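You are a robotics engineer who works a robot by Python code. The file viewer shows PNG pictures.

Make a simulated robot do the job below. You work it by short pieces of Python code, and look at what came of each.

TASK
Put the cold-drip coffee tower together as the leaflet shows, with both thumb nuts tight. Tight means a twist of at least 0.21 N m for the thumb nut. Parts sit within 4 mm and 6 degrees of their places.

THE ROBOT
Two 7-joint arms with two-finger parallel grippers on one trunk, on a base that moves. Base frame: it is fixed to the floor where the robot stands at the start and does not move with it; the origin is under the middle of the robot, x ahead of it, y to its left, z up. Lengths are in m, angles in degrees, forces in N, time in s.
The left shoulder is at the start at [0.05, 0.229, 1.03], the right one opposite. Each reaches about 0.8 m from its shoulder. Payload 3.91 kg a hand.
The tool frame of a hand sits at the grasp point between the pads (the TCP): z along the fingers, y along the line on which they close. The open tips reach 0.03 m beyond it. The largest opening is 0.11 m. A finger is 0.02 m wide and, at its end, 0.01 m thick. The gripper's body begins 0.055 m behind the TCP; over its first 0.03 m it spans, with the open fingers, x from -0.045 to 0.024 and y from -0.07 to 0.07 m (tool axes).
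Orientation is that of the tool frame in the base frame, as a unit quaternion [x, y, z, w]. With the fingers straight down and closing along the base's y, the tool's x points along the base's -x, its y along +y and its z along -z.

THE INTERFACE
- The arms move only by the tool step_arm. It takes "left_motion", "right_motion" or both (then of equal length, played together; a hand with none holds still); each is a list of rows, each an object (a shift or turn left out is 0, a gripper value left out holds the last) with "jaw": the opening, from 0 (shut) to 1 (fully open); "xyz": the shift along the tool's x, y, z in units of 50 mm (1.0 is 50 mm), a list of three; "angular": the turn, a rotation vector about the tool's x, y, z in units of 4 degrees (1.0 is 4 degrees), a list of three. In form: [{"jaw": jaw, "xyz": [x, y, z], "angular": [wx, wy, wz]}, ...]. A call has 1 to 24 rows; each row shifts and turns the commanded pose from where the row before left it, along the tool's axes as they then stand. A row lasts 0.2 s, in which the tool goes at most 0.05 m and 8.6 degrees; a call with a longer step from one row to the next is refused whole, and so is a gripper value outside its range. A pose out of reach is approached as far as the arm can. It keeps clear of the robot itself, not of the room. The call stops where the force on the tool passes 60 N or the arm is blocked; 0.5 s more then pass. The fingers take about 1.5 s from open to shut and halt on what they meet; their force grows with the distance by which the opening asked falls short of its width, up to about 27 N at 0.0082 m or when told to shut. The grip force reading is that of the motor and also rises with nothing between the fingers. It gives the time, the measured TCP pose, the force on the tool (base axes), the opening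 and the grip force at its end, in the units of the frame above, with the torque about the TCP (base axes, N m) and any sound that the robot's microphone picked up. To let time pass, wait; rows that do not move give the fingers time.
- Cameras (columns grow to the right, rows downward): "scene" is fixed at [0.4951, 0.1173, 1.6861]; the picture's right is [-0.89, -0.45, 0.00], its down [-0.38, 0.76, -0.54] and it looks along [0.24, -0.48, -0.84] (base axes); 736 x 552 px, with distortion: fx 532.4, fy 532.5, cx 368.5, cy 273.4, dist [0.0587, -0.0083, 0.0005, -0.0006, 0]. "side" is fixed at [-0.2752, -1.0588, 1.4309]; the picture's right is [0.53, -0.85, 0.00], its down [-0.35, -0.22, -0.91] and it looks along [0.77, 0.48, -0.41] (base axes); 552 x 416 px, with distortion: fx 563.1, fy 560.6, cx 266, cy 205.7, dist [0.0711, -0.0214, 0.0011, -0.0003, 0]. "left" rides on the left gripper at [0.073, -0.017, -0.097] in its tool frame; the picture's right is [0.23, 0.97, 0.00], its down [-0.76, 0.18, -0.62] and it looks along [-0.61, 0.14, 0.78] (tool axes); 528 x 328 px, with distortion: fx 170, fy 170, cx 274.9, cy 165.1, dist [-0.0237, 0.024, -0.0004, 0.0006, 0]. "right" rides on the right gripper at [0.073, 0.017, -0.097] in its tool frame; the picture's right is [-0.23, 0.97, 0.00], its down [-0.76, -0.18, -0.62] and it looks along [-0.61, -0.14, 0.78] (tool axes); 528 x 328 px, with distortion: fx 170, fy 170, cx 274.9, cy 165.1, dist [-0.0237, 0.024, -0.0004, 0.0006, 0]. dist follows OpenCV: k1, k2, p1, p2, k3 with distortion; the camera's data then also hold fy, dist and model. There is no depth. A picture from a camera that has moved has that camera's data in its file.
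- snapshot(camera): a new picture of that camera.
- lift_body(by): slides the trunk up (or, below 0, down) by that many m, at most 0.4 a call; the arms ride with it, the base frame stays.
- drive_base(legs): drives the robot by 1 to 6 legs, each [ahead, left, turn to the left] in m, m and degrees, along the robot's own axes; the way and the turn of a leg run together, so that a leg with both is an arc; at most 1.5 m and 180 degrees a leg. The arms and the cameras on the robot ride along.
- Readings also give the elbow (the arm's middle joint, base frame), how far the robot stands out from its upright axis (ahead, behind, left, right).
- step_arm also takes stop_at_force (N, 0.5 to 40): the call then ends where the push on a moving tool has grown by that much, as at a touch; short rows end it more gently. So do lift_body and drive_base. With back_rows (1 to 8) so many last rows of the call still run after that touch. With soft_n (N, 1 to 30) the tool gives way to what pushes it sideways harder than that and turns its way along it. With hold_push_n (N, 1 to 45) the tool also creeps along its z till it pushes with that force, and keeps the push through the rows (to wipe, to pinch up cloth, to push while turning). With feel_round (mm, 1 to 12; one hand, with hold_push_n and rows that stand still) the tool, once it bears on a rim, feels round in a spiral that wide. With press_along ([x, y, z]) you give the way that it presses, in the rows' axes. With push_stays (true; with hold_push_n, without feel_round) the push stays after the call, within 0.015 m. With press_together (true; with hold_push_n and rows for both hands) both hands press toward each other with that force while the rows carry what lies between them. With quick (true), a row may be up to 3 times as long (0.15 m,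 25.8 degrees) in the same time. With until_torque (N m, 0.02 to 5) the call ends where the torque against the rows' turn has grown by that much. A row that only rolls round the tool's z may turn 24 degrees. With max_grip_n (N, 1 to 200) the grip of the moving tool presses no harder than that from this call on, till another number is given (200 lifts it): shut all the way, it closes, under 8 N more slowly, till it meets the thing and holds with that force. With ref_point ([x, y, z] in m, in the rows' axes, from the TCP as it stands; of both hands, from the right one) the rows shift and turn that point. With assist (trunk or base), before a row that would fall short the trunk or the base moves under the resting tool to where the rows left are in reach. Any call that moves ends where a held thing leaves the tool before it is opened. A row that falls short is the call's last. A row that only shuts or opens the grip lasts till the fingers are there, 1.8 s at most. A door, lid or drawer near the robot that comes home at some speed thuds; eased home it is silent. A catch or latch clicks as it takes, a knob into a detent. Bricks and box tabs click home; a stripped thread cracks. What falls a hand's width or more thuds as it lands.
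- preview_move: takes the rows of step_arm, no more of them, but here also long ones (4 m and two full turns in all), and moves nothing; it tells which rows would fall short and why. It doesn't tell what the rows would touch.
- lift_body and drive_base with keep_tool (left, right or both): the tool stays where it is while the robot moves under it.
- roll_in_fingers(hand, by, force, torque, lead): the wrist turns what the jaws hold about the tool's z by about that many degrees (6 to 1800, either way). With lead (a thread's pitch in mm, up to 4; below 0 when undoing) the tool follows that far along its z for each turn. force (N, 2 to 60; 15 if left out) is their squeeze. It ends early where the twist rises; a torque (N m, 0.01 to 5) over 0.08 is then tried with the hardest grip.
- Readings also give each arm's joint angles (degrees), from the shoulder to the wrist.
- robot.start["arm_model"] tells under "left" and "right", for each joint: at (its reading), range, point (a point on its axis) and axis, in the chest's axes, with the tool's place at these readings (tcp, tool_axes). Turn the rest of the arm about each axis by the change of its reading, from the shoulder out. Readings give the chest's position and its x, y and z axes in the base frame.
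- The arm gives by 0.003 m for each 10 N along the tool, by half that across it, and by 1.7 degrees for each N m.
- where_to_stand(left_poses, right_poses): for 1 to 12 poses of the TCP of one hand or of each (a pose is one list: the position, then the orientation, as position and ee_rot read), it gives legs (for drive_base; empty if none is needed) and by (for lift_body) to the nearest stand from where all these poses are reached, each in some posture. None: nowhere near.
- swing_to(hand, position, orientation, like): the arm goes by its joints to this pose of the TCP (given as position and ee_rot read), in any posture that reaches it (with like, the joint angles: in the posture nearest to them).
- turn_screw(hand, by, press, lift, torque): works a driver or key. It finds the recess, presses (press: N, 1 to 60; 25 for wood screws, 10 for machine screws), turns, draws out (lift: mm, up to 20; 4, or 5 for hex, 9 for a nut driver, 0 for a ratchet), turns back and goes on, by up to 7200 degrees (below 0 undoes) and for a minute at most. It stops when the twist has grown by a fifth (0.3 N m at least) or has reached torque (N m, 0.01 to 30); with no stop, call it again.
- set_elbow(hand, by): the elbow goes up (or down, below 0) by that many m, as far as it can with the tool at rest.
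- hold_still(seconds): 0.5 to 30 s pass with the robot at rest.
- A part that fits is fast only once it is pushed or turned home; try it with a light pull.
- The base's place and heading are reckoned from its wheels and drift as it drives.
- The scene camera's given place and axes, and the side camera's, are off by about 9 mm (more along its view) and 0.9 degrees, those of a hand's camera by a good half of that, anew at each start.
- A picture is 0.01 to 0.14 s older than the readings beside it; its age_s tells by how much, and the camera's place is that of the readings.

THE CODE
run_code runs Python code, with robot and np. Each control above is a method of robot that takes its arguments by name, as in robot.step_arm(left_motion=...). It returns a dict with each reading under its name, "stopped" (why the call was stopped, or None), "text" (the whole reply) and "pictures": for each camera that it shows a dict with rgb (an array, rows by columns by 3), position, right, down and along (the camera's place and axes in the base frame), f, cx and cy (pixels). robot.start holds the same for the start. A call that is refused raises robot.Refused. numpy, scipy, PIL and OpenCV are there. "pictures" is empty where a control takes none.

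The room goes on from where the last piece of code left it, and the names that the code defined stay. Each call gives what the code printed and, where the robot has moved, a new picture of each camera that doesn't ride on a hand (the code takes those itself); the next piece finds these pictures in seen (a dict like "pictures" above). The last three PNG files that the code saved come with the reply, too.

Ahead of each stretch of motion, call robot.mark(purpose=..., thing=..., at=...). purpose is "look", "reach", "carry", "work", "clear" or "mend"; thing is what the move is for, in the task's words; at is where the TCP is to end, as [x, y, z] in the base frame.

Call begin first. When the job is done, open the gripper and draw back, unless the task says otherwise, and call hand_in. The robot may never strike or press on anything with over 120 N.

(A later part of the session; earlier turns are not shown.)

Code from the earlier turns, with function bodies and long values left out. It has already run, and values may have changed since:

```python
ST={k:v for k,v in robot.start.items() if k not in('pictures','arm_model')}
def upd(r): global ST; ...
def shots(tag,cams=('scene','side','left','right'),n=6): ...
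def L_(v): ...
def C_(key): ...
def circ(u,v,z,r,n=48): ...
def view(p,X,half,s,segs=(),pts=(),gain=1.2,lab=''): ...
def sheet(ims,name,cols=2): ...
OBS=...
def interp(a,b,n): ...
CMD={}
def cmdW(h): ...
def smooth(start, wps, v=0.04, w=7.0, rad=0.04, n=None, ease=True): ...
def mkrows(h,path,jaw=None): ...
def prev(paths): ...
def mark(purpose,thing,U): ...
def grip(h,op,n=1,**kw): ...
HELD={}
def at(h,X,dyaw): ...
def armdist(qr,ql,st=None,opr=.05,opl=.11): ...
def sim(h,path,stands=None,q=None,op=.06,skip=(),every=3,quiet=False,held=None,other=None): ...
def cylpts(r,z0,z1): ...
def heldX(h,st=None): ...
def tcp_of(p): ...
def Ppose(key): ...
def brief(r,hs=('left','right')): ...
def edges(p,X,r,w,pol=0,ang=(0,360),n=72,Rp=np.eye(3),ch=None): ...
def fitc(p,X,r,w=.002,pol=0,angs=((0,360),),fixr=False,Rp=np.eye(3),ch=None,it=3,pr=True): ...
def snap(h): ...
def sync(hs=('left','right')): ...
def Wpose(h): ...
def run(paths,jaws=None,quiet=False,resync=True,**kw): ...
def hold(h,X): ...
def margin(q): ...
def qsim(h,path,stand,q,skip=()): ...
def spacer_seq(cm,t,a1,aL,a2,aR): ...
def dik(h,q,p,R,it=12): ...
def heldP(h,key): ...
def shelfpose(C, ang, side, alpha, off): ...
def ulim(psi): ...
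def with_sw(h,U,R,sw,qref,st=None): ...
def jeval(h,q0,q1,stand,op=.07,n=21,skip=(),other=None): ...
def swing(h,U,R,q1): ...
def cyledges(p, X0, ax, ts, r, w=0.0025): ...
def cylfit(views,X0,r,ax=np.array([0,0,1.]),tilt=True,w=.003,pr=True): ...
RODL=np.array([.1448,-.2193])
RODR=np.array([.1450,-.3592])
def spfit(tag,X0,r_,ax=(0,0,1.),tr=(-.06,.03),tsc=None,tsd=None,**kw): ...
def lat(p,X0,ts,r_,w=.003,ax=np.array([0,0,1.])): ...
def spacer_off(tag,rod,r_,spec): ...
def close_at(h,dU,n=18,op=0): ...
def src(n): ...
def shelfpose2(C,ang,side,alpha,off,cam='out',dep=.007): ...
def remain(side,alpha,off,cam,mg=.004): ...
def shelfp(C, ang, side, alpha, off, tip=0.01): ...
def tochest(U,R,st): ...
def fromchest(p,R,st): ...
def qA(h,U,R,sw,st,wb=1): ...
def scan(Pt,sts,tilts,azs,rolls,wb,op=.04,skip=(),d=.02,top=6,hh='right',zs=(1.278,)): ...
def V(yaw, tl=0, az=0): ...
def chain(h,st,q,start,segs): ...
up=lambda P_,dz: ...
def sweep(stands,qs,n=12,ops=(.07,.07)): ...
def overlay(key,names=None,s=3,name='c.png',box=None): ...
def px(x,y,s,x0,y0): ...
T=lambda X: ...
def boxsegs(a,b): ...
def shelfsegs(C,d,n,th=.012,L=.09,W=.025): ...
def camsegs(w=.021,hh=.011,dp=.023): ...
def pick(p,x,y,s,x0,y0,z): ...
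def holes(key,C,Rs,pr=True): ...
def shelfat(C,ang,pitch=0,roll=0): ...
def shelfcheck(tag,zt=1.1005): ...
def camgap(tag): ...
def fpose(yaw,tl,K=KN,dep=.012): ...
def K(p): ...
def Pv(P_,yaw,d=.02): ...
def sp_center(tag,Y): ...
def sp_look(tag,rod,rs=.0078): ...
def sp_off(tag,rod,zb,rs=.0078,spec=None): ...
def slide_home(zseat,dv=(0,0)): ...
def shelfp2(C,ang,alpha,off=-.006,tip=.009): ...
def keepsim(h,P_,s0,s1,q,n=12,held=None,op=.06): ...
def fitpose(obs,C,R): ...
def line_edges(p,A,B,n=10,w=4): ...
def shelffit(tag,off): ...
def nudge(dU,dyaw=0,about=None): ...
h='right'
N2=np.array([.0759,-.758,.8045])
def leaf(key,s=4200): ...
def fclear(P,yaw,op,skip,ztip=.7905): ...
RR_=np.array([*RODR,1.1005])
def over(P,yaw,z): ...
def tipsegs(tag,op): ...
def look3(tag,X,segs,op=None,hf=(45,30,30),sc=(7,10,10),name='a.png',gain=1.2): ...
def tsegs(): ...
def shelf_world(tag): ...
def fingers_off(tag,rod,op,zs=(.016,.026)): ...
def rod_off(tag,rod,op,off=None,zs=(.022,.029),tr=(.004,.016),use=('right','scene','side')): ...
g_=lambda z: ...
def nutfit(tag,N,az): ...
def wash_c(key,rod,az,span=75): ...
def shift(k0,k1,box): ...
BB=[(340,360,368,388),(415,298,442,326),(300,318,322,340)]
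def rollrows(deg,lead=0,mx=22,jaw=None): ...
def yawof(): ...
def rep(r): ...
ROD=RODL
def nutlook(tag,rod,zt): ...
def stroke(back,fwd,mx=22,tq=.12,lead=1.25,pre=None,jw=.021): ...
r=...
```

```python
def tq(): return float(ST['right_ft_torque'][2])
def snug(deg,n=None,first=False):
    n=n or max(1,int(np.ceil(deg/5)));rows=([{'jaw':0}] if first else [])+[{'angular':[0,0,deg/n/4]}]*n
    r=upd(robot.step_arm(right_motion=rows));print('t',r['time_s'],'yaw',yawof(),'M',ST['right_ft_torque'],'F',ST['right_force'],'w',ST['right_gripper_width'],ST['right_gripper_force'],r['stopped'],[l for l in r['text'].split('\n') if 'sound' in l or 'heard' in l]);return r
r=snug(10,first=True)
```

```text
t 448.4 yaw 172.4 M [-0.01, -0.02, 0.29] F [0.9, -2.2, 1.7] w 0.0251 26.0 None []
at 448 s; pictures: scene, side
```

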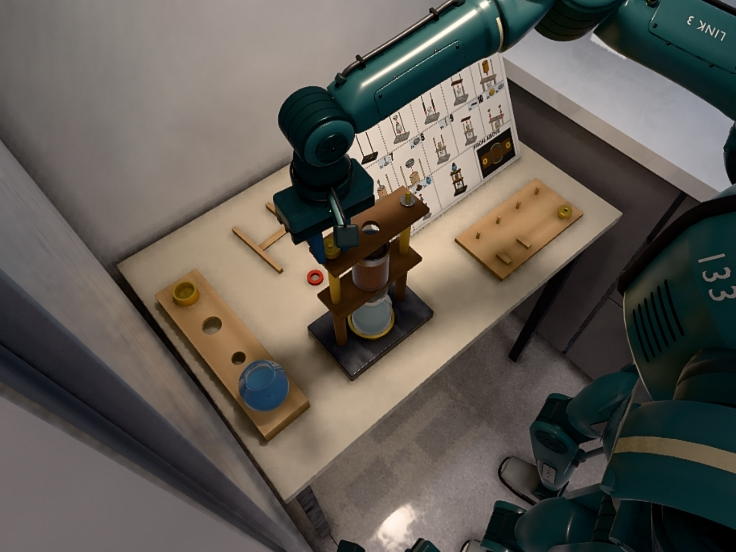

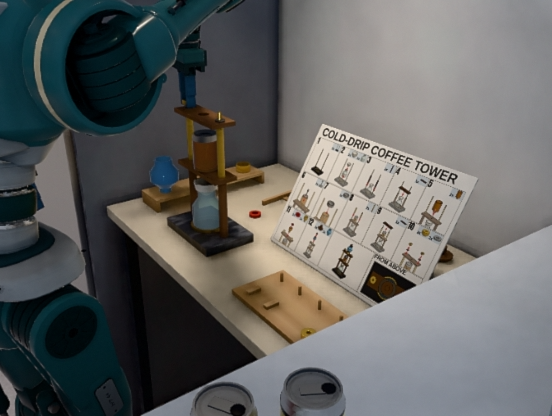

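```python
v=[]
for i in range(3):
    r=upd(robot.hold_still(seconds=.5));v.append(tq())
print(v,ST['right_mean force'])
shots('s124',('scene','side','right'),n=8);print([shift('s123_scene','s124_scene',b) for b in BB],[shift('s113_scene','s124_scene',b) for b in BB])
sheet([view(C_(k+'_right'),np.array([*RODL,1.095]),24,13,[],gain=1.5) for k in('s123','s124')],'a.png',2)
```

```text
[0.17, 0.09, 0.08] [1.39, -2.7, 0.09]
[(array([-0.01, -0.09], dtype=float32), 0.999), (array([-0.  ,  0.03], dtype=float32), 0.999), (array([0.01, 0.02], dtype=float32), 1.0)] [(array([ 0.03, -0.35], dtype=float32), 0.972), (array([-0.37, -0.83], dtype=float32), 0.968), (array([-0.03,  0.01], dtype=float32), 0.996)]
at 450 s; pictures: scene, side, a.png
```

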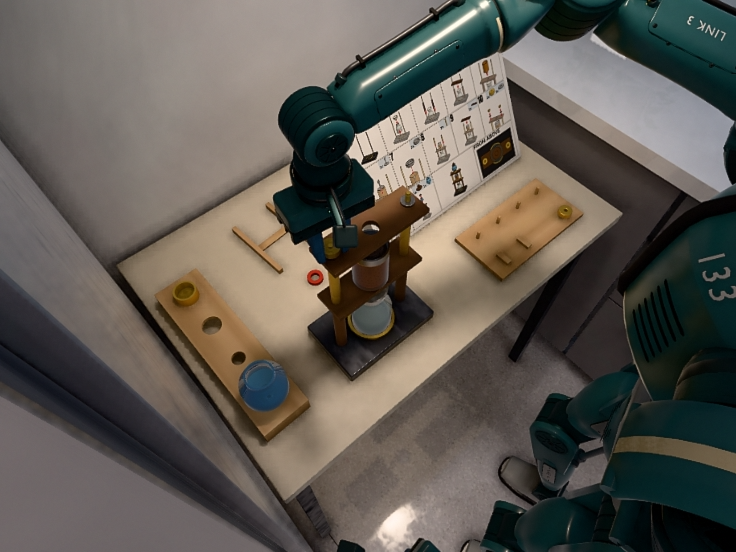

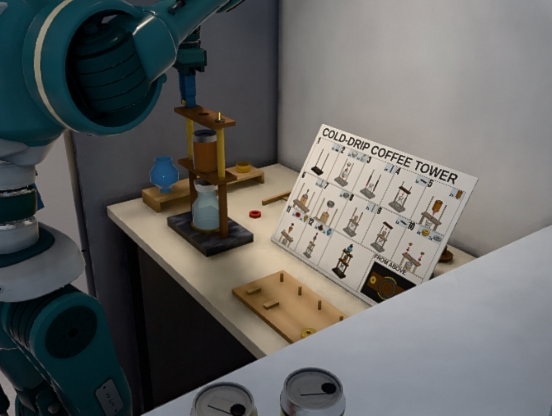

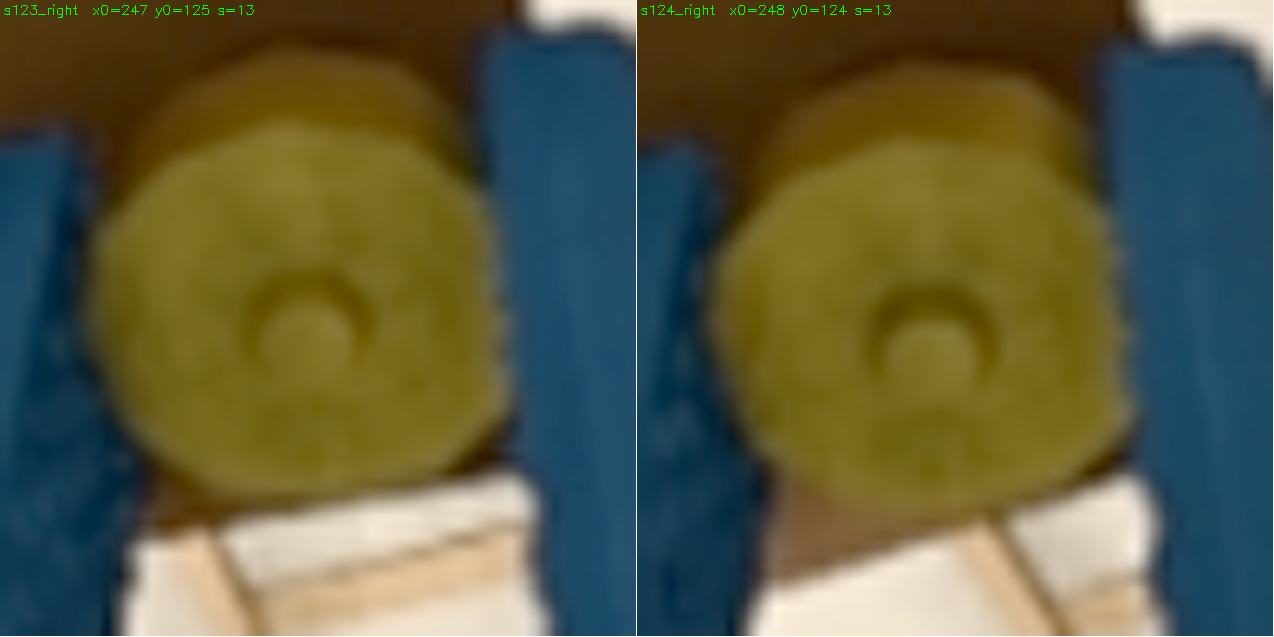

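```python
r=snug(4,n=1)
shots('s125',('scene','right'),n=8);print([shift('s124_scene','s125_scene',b) for b in BB])
sheet([view(C_(k+'_right'),np.array([*RODL,1.095]),24,13,[],gain=1.5) for k in('s123','s124','s125')],'a.png',3)
```

```text
t 450.4 yaw 168.7 M [-0.04, -0.02, 0.32] F [1.2, 0.1, 0.0] w 0.0251 26.3 None []
[(array([0.02, 0.02], dtype=float32), 1.0), (array([0.02, 0.06], dtype=float32), 0.998), (array([-0.02, -0.  ], dtype=float32), 1.0)]
at 450 s; pictures: scene, side, a.png
```

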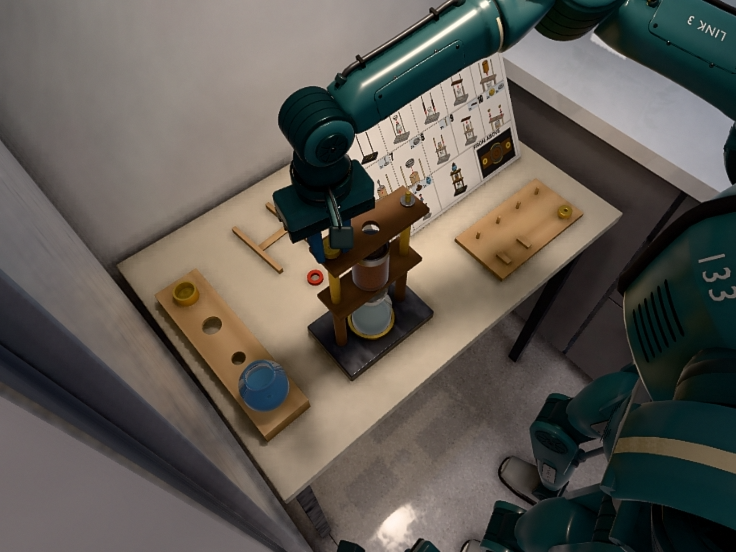

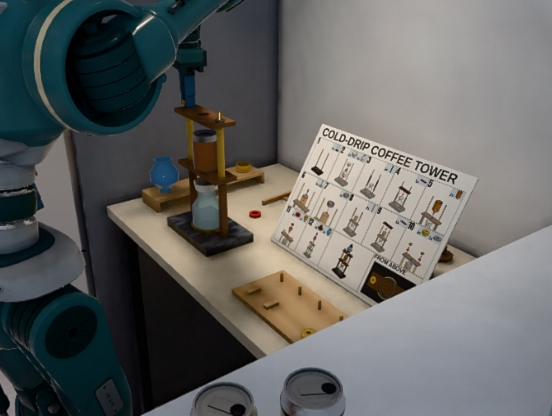

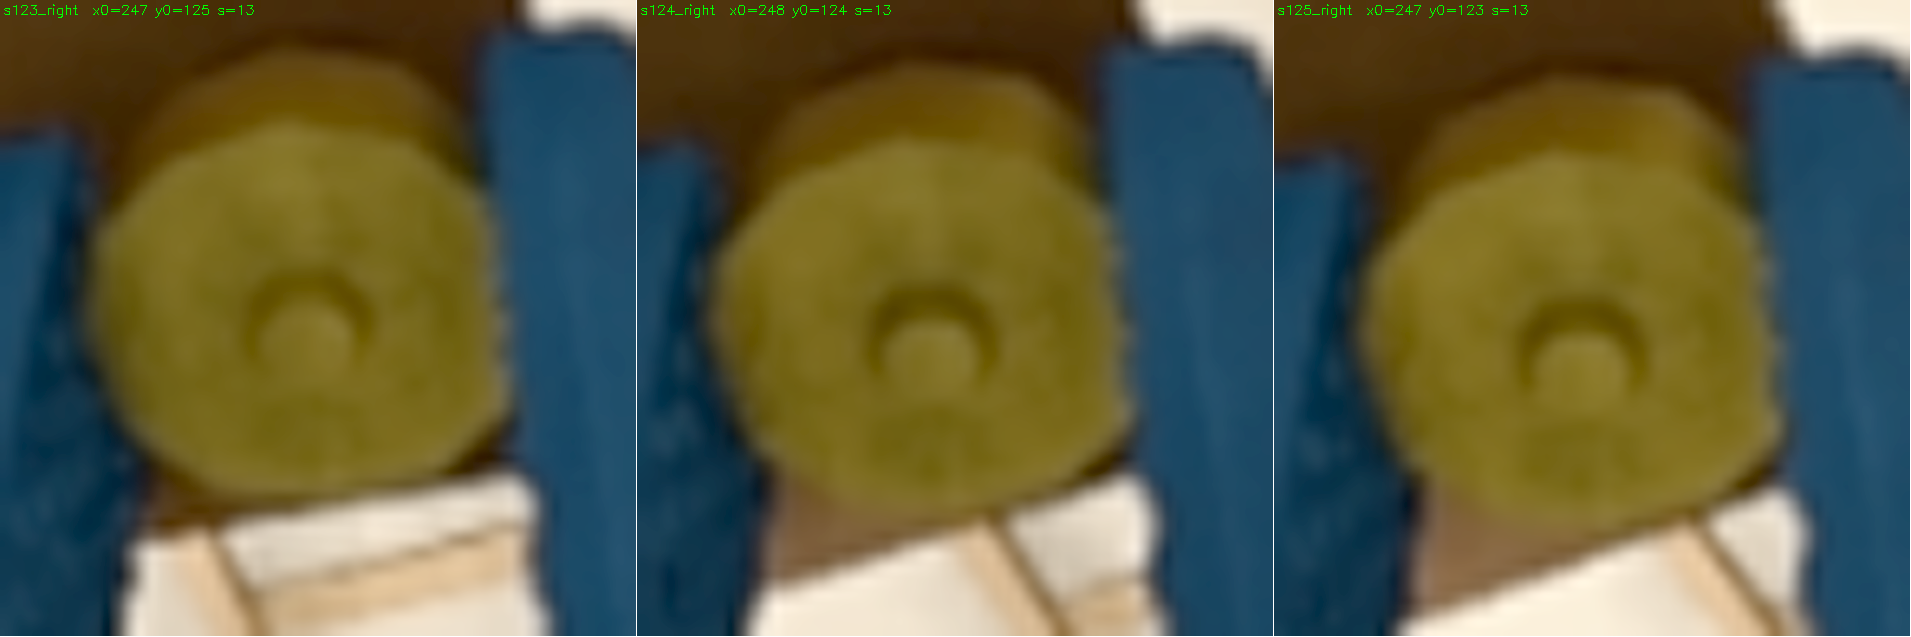

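```python
OBS['nutL']=('c',*RODL,.014,1.08,1.1)
sync((h,));c0=cmdW(h)
pa=smooth(c0,[up(c0,.062),(np.array([.135,-.42,1.175]),V(-160)),(np.array([.10,-.62,1.09]),V(-135)),over(N2,-125,.95),over(N2,-125,.858)],v=.04,rad=.035)
q=sim(h,pa,op=.039,every=3,skip=('nutL',))
```

```text
2 [ 0.142 -0.266  1.177] [ 117    3 -111   75  122  -80   85] sw 121 err 0.0 (0.121, 'self') (0.049, 'rodL')  0.307
   5 [ 0.137 -0.382  1.175] [ 121   25 -112   99  117  -79   70] sw 116 err 0.0 (0.17, 'self') (0.045, 'rodR')  0.328
   8 [ 0.123 -0.491  1.145] [ 122   45 -116  118  109  -78   54] sw 110 err 0.0 (0.187, 'shU') (0.091, 'shU')  0.338
   11 [ 0.104 -0.596  1.1  ] [ 123   68 -124  130   97  -81   33] sw 101 err 0.0 (0.181, 'self') (0.182, 'shU')  0.338
   14 [ 0.089 -0.683  1.026] [ 115   89 -128  132   81  -80   12] sw 96 err 0.0 (0.156, 'appl') (0.18, 'counter')  0.338
   17 [ 0.076 -0.756  0.939] [ 101   99 -132  124   70  -67   -7] sw 104 err 0.0 (0.134, 'can2') (0.09, 'counter')  0.338
   20 [ 0.076 -0.758  0.858] [  84   86 -132  114   65  -48    1] sw 122 err 0.0 (0.094, 'counter') (0.024, 'n2')  0.338
  worst arm (0.094, 'counter') hand (0.016, 'rodL') held (9, '') arms 0.289 err 0.0 end [  84   86 -132  114   65  -48    1] sw 122
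at 450 s; pictures: none, as the robot has not moved
```

```python
mark('clear','thumb nut',c0[0]+[0,0,.05])
grip(h,.039)
mark('reach','thumb nut',[*N2[:2],.8238])
r=run({h:pa},resync=False)
shots('s126',n=10)
a,a2=nutfit('s126',N2,-125);U,R=Ppose('s126_right');print('nut - tip point',((a2-(U+R[:,2]*.02))*1e3).round(2),'cmd',cmdW(h)[0],U)
look3('s126',N2+[0,0,.005],[circ(*N2,.0137),circ(*N2,.004),circ(*N2[:2],.7925,.0137)],.039)
sheet([view(C_('s126_'+c),np.array([*RODL,1.09]),hf,sc,sg,gain=1.6) for sg in([],[circ(*RODL,1.1005,.003),circ(*RODL,1.0828,.0108),circ(*RODL,1.098,.0138)]) for c,hf,sc in(('side',13,30),('scene',18,22))],'b.png',2)
```

```text
t 451.0 stopped: None
  right F [-0.2  0.5  0.2] M [0.02 0.01 0.01] w 0.0393 g 0.0 q [ 110   -6 -115   64  120  -76   92] sw 123
right at [ 0.0661 -0.7559  0.857 ] track err mm [-9.8  2.1 -1. ] deg [ 0.16  0.26 -0.99]
t 455.6 stopped: None
  right F [ 0.   0.7 -0.4] M [-0.02 -0.03 -0.01] w 0.0393 g 0.0 q [  89   87 -138  116   64  -47    3] sw 122
   fit s126 right [ 0.0768 -0.7588  0.8045] r 0.0136 mad mm 0.22 44
   fit s126 right [ 0.0771 -0.7581  0.8045] r 0.004 mad mm 0.08 72
outer in tool [ -3.97 -10.64  52.43] hole [ -4.74 -10.5   52.43]
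nut - tip point [ 11.13  -2.24 -32.49] cmd [ 0.0759 -0.758   0.858 ] [ 0.0661 -0.7559  0.857 ]
at 456 s; pictures: scene, side, a.png, b.png
```

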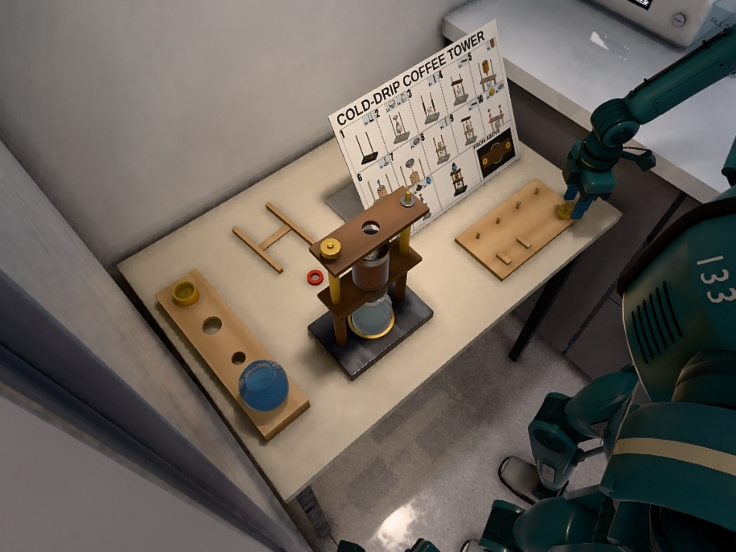

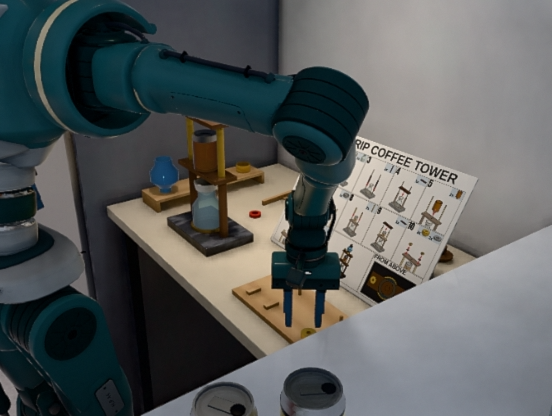

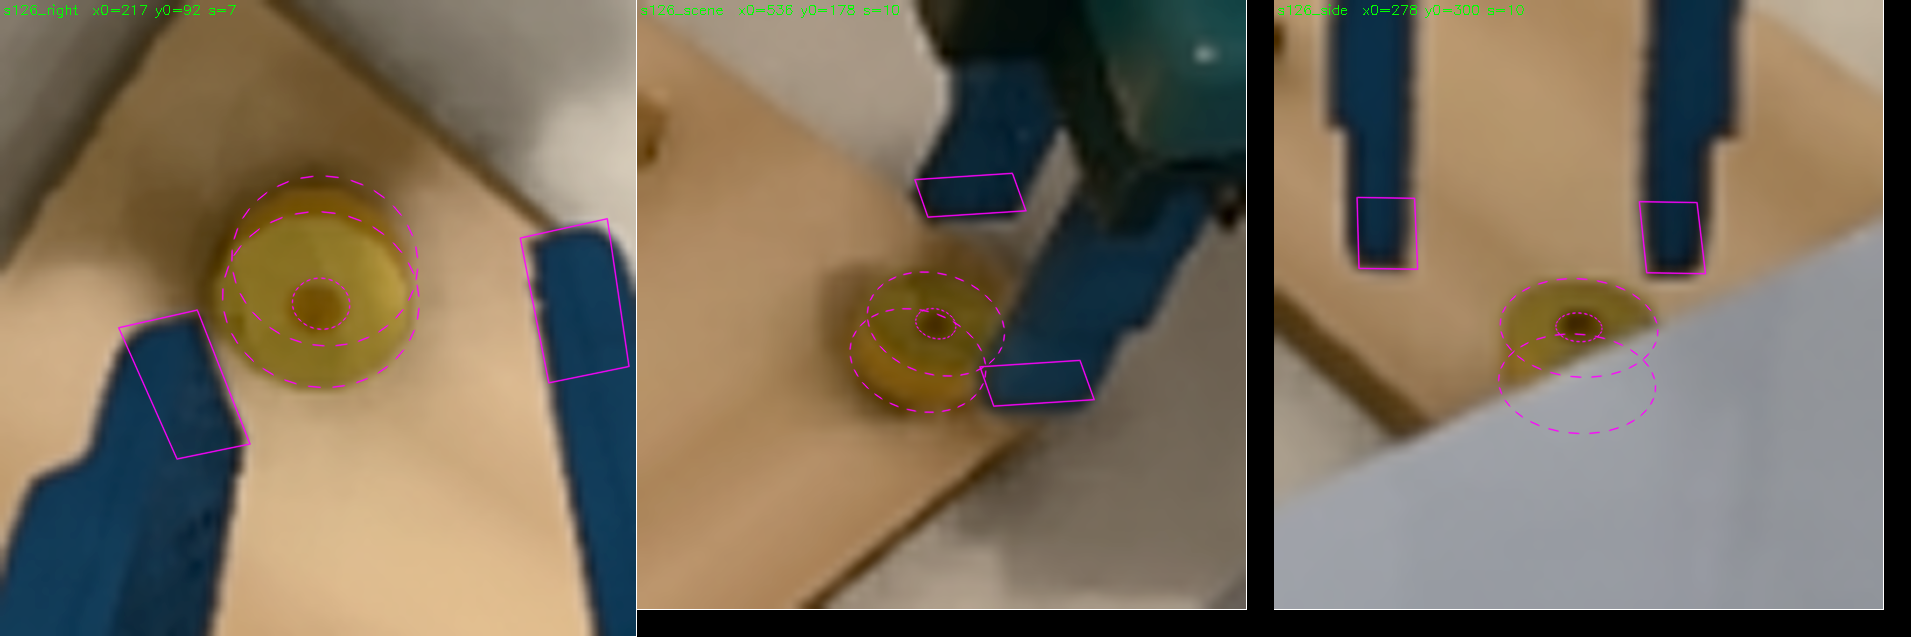

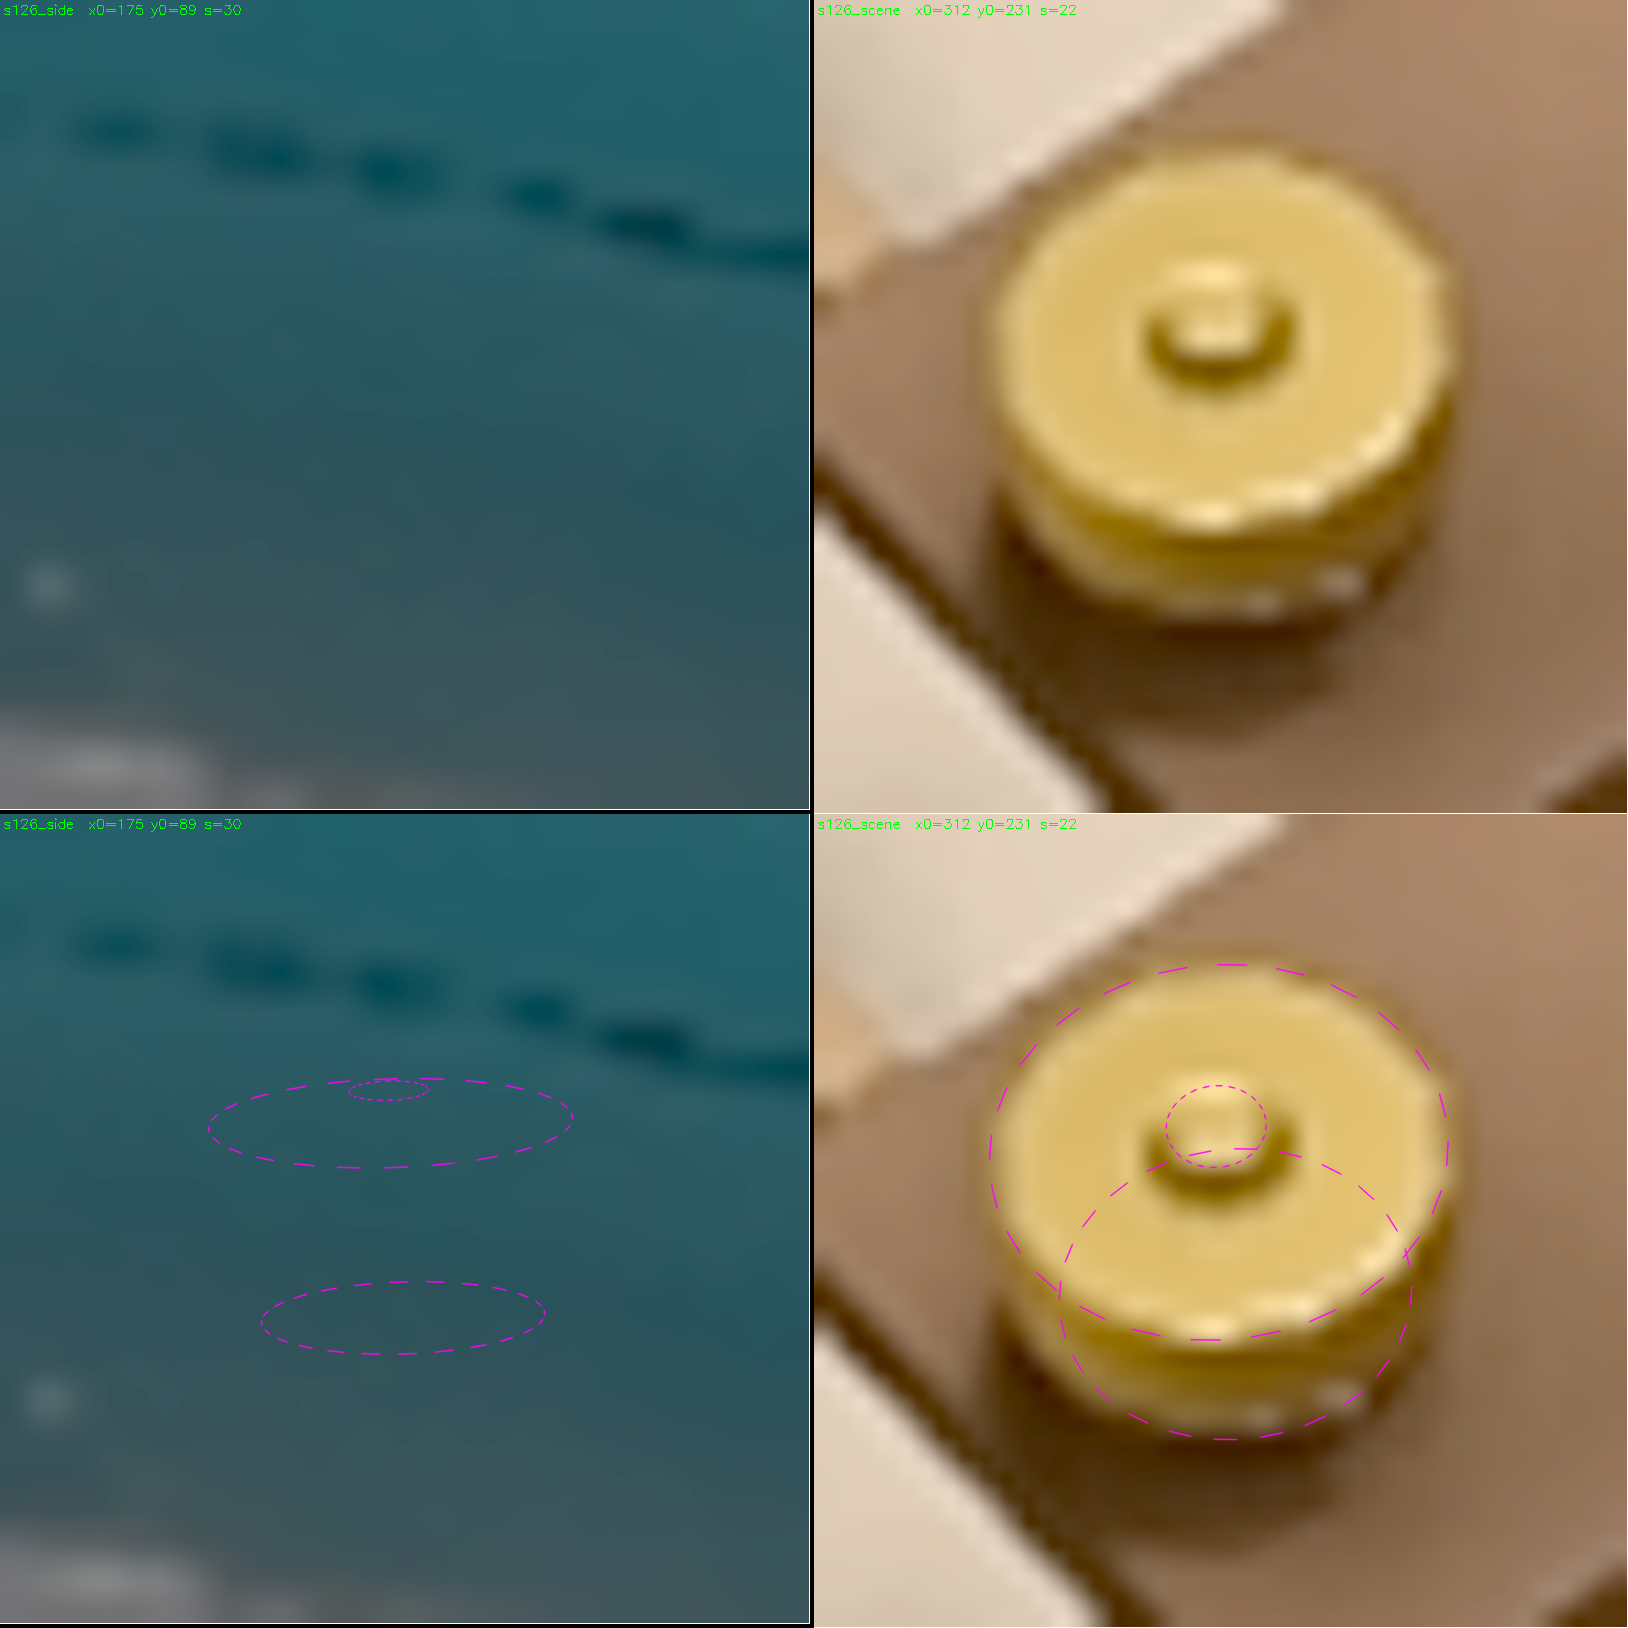

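```python
sync((h,));c0=cmdW(h)
T_=np.array([c0[0][0]+.0108,c0[0][1]-.0022,.8238]);Rv=V(-126)
pa=smooth(c0,[(np.array([*T_[:2],.843]),Rv),(T_,Rv)],v=.012,rad=.004)
print([ (p_[0]*1e3).round(1) for p_ in pa])
r=run({h:pa},resync=False)
shots('s127')
a,a2=nutfit('s127',N2,-125)
look3('s127',N2,[circ(*a,.0137),circ(*a2,.0044),circ(*a[:2],.7935,.0137)],.039,hf=(32,25,25),sc=(10,12,12))
```

```text
[array([  69.4, -756.6,  852.6]), array([  75.4, -757.8,  844.7]), array([  76.9, -758.1,  834.9]), array([  76.9, -758.1,  827.3]), array([  76.9, -758.1,  823.8])]
right at [ 0.0772 -0.7575  0.8247] track err mm [0.4 0.5 0.9] deg [-0.13 -0.07 -0.06]
t 457.1 stopped: None
  right F [0.1 0.5 0.8] M [0.02 0.03 0.05] w 0.0393 g 0.0 q [  72   79 -127  108   62  -40    7] sw 128
   fit s127 right [ 0.0773 -0.759   0.8045] r 0.0138 mad mm 0.16 44
   fit s127 right [ 0.0775 -0.7585  0.8045] r 0.0042 mad mm 0.09 72
outer in tool [ 1.17 -0.84 20.17] hole [ 0.57 -0.69 20.17]
at 457 s; pictures: scene, side, a.png
```

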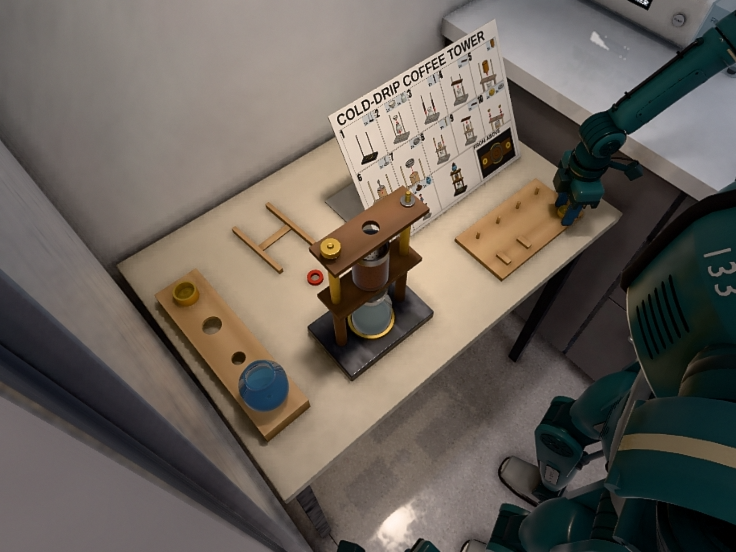

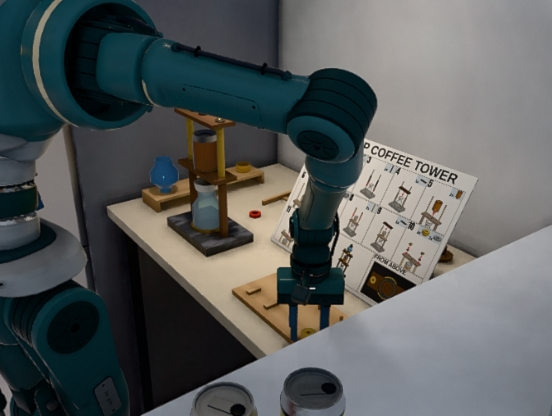

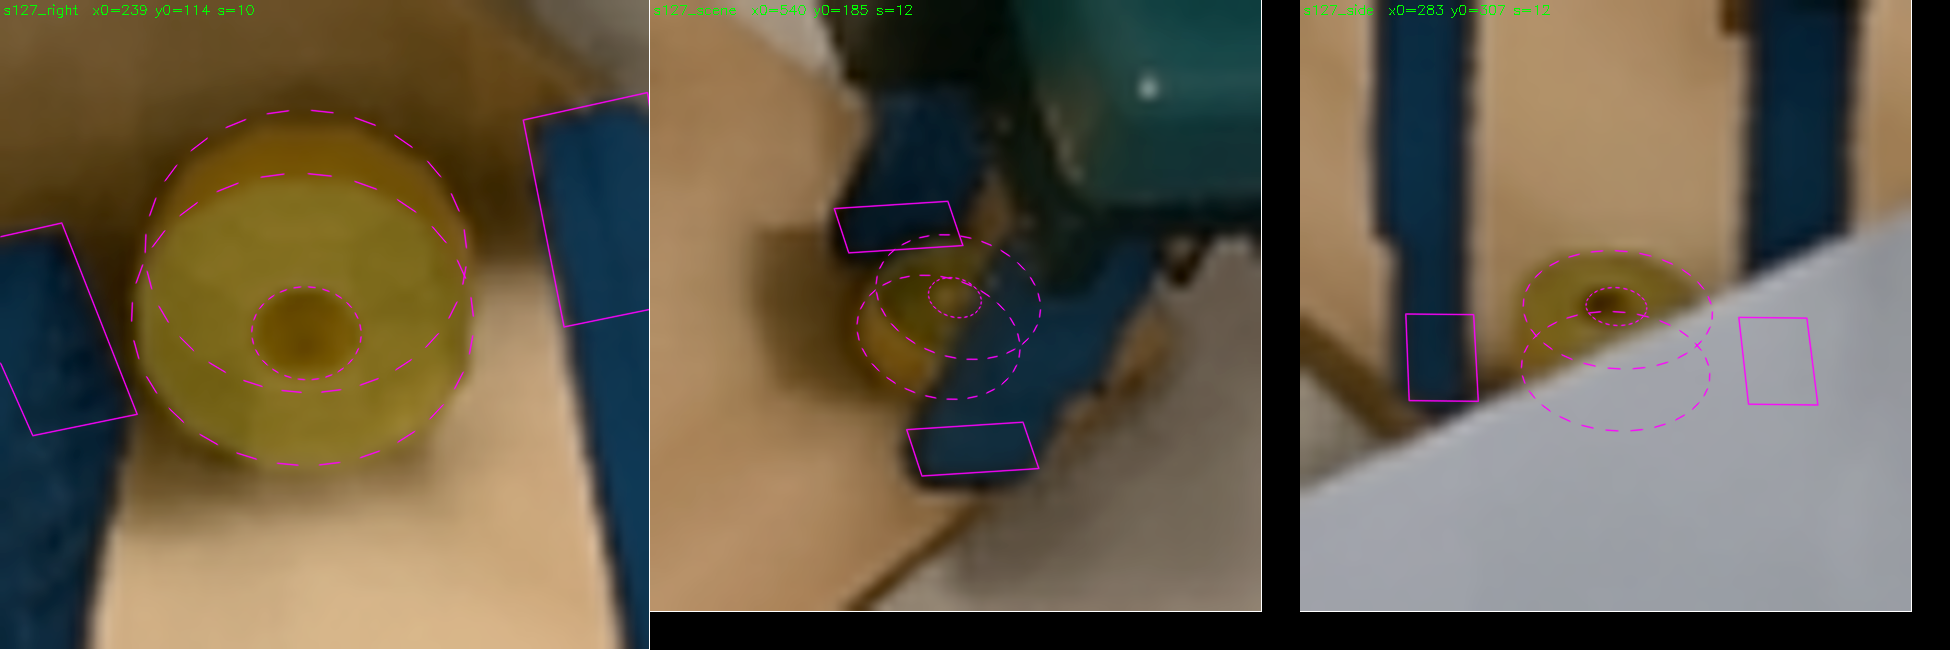

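```python
R=cmdW(h)[1];dU=R[:,0]*.0008-R[:,1]*.0006;dU[2]=0
p_,R_=cmdW(h);rows,stt=mkrows(h,[(p_+dU,R_)]);r=upd(robot.step_arm(right_motion=rows+[{'jaw':0}]));CMD[h]=stt[-1];brief(r,(h,))
shots('s128',('right','side'),n=6);a,a2=nutfit('s128',N2,-125)
assert .022<ST['right_gripper_width']<.03
HELD[h]=(np.array([0,0,.0195]),Wpose(h)[1]);del OBS['n2']
c0=cmdW(h);PR=over(RR_+[-.001,-.001,0],35,1.1005+.034+.024)
pa=smooth(c0,[up(c0,.05)],v=.012)
pb=smooth(pa[-1],[over(N2,-110,.96),(np.array([.105,-.60,1.12]),V(-50)),(np.array([.135,-.43,1.18]),V(10)),up(PR,.012),PR],v=.04,w=8,rad=.04)
q=sim(h,pb,op=.027,every=3);prev({h:pa[:-1]+pb})
```

```text
t 457.7 stopped: None
  right F [ 0.6  0.8 -1. ] M [ 0.01 -0.01  0.  ] w 0.0252 g 27.0 q [  72   80 -127  108   62  -40    6] sw 128
   fit s128 right [ 0.0778 -0.7589  0.8045] r 0.0125 mad mm 0.2 44
   fit s128 right [ 0.0764 -0.76    0.8045] r 0.0034 mad mm 0.21 72
outer in tool [-0.43 -0.26 19.77] hole [ 1.32  0.28 19.77]
   2 [ 0.077 -0.75   0.965] [  87   98 -115  126   73  -68  -23] sw 105 err 0.0 (0.143, 'appl') (0.108, 'counter')  0.338
   5 [ 0.088 -0.692  1.027] [  93   91 -108  132   80  -79  -36] sw 97 err 0.0 (0.154, 'appl') (0.185, 'counter')  0.338
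   8 [ 0.099 -0.632  1.087] [  99   80 -101  132   90  -87  -48] sw 92 err 0.0 (0.182, 'appl') (0.219, 'shU')  0.338
   11 [ 0.11  -0.571  1.13 ] [103  66 -97 127  97 -91 -62] sw 92 err 0.0 (0.181, 'self') (0.171, 'rodR')  0.338
   14 [ 0.121 -0.507  1.153] [104  52 -94 119 101 -92 -78] sw 94 err 0.0 (0.187, 'self') (0.113, 'shU')  0.338
   17 [ 0.133 -0.442  1.175] [104  39 -92 109 103 -93 -98] sw 94 err 0.0 (0.196, 'shU') (0.071, 'rodR')  0.338
   20 [ 0.142 -0.379  1.173] [ 102   28  -91   99  101  -93 -119] sw 95 err 0.0 (0.184, 'shU') (0.043, 'rodR')  0.338
   22 [ 0.144 -0.36   1.158] [ 100   24  -91   96  100  -92 -126] sw 95 err 0.0 (0.169, 'shU') (0.03, 'rodR')  0.338
  worst arm (0.114, 'counter') hand (0.03, 'rodR') held (9, '') arms 0.338 err 0.0 end [ 100   24  -91   96  100  -92 -126] sw 95
every row is in reach
at 458 s; pictures: scene, side
```

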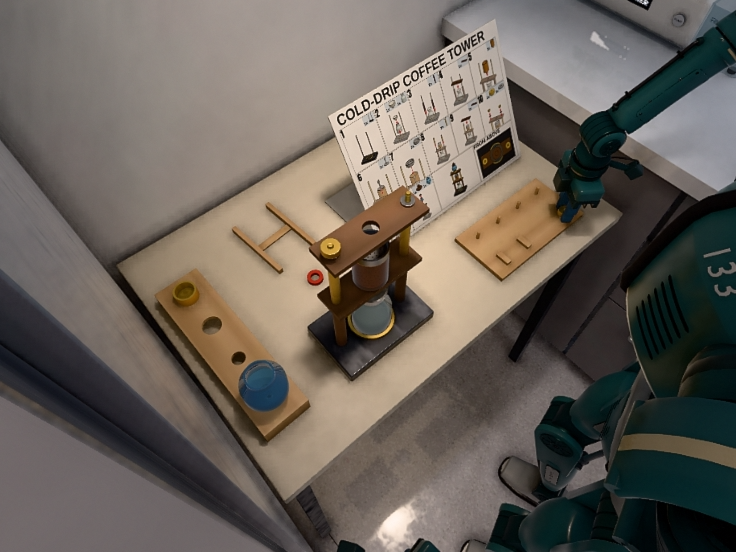

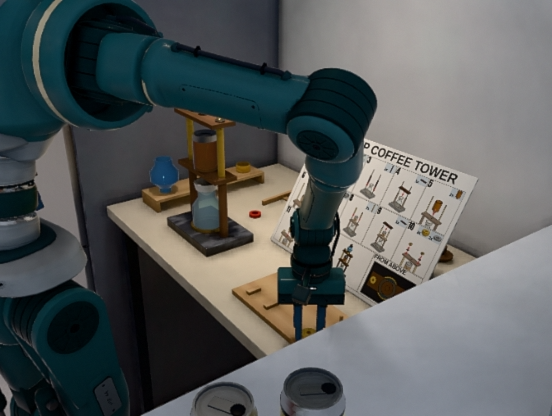

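```python
mark('carry','thumb nut',PR[0]-[0,0,.036])
r=run({h:pa[:-1]+pb},resync=False)
shots('s129',n=10)
U,R=Ppose('s129_right');X=U+R@HELD[h][0];print((X[:2]-RODR)*1e3,X[2])
e=rod_off('s129',RODR,.026,tr=(.007,.016))
print(((fitc(C_('s129_right'),[*RODR,1.0828],.0108,.003,angs=((35-90,35+90),),fixr=True)[0][:2]-RODR)*1e3).round(2))
look3('s129',RR_+[0,0,.015],[circ(*RODR,1.1005,.003),circ(*RODR,1.0828,.0108),circ(*X,.0136),circ(*X,.004),circ(*(X+R[:,2]*.0105),.0136)],ST['right_gripper_width'],hf=(30,25,20),sc=(10,12,15),gain=1.5)
sheet([view(C_('s129_side'),X_,13,30,[],gain=1.8) for X_ in(X-[0,0,.007],np.array([*RODL,1.09]),np.array([*RODR,1.09]))],'b.png',2)
```

```text
right at [ 0.1434 -0.3601  1.1574] track err mm [-0.6  0.1 -1.1] deg [ 0.02 -0.36  0.03]
t 464.4 stopped: None
  right F [-0.6 -0.3 -0.6] M [0.01 0.03 0.  ] w 0.0252 g 27.2 q [  98   24  -87   96   97  -95 -125] sw 91
[-1.4919 -0.9212] 1.1378553700211214
    right n [-0.33  0.94] rod -0.52 r 4.04 rel 0.52
    scene finger -1 -1.34 r 10.45 / 10.65 sd 0.05
    scene n [-0.72 -0.69] rod -0.16 r 4.04 rel -1.18
    side finger 1 -0.72 r 10.21 / 8.73 sd 0.03
    side finger -1 -1.24 r 7.16 / 8.73 sd 0.02
    side n [ 0.86 -0.5 ] rod 0.68 r 3.75 rel -1.66
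s129 real-read [0.29 1.05] held-rod mm [-1.2   0.12] z 1.1379 res [0.37 0.25 0.69]
   fit s129 right [ 0.1441 -0.3608  1.0828] r 0.0108 mad mm 0.09 36
[-0.87 -1.56]
at 464 s; pictures: scene, side, a.png, b.png
```

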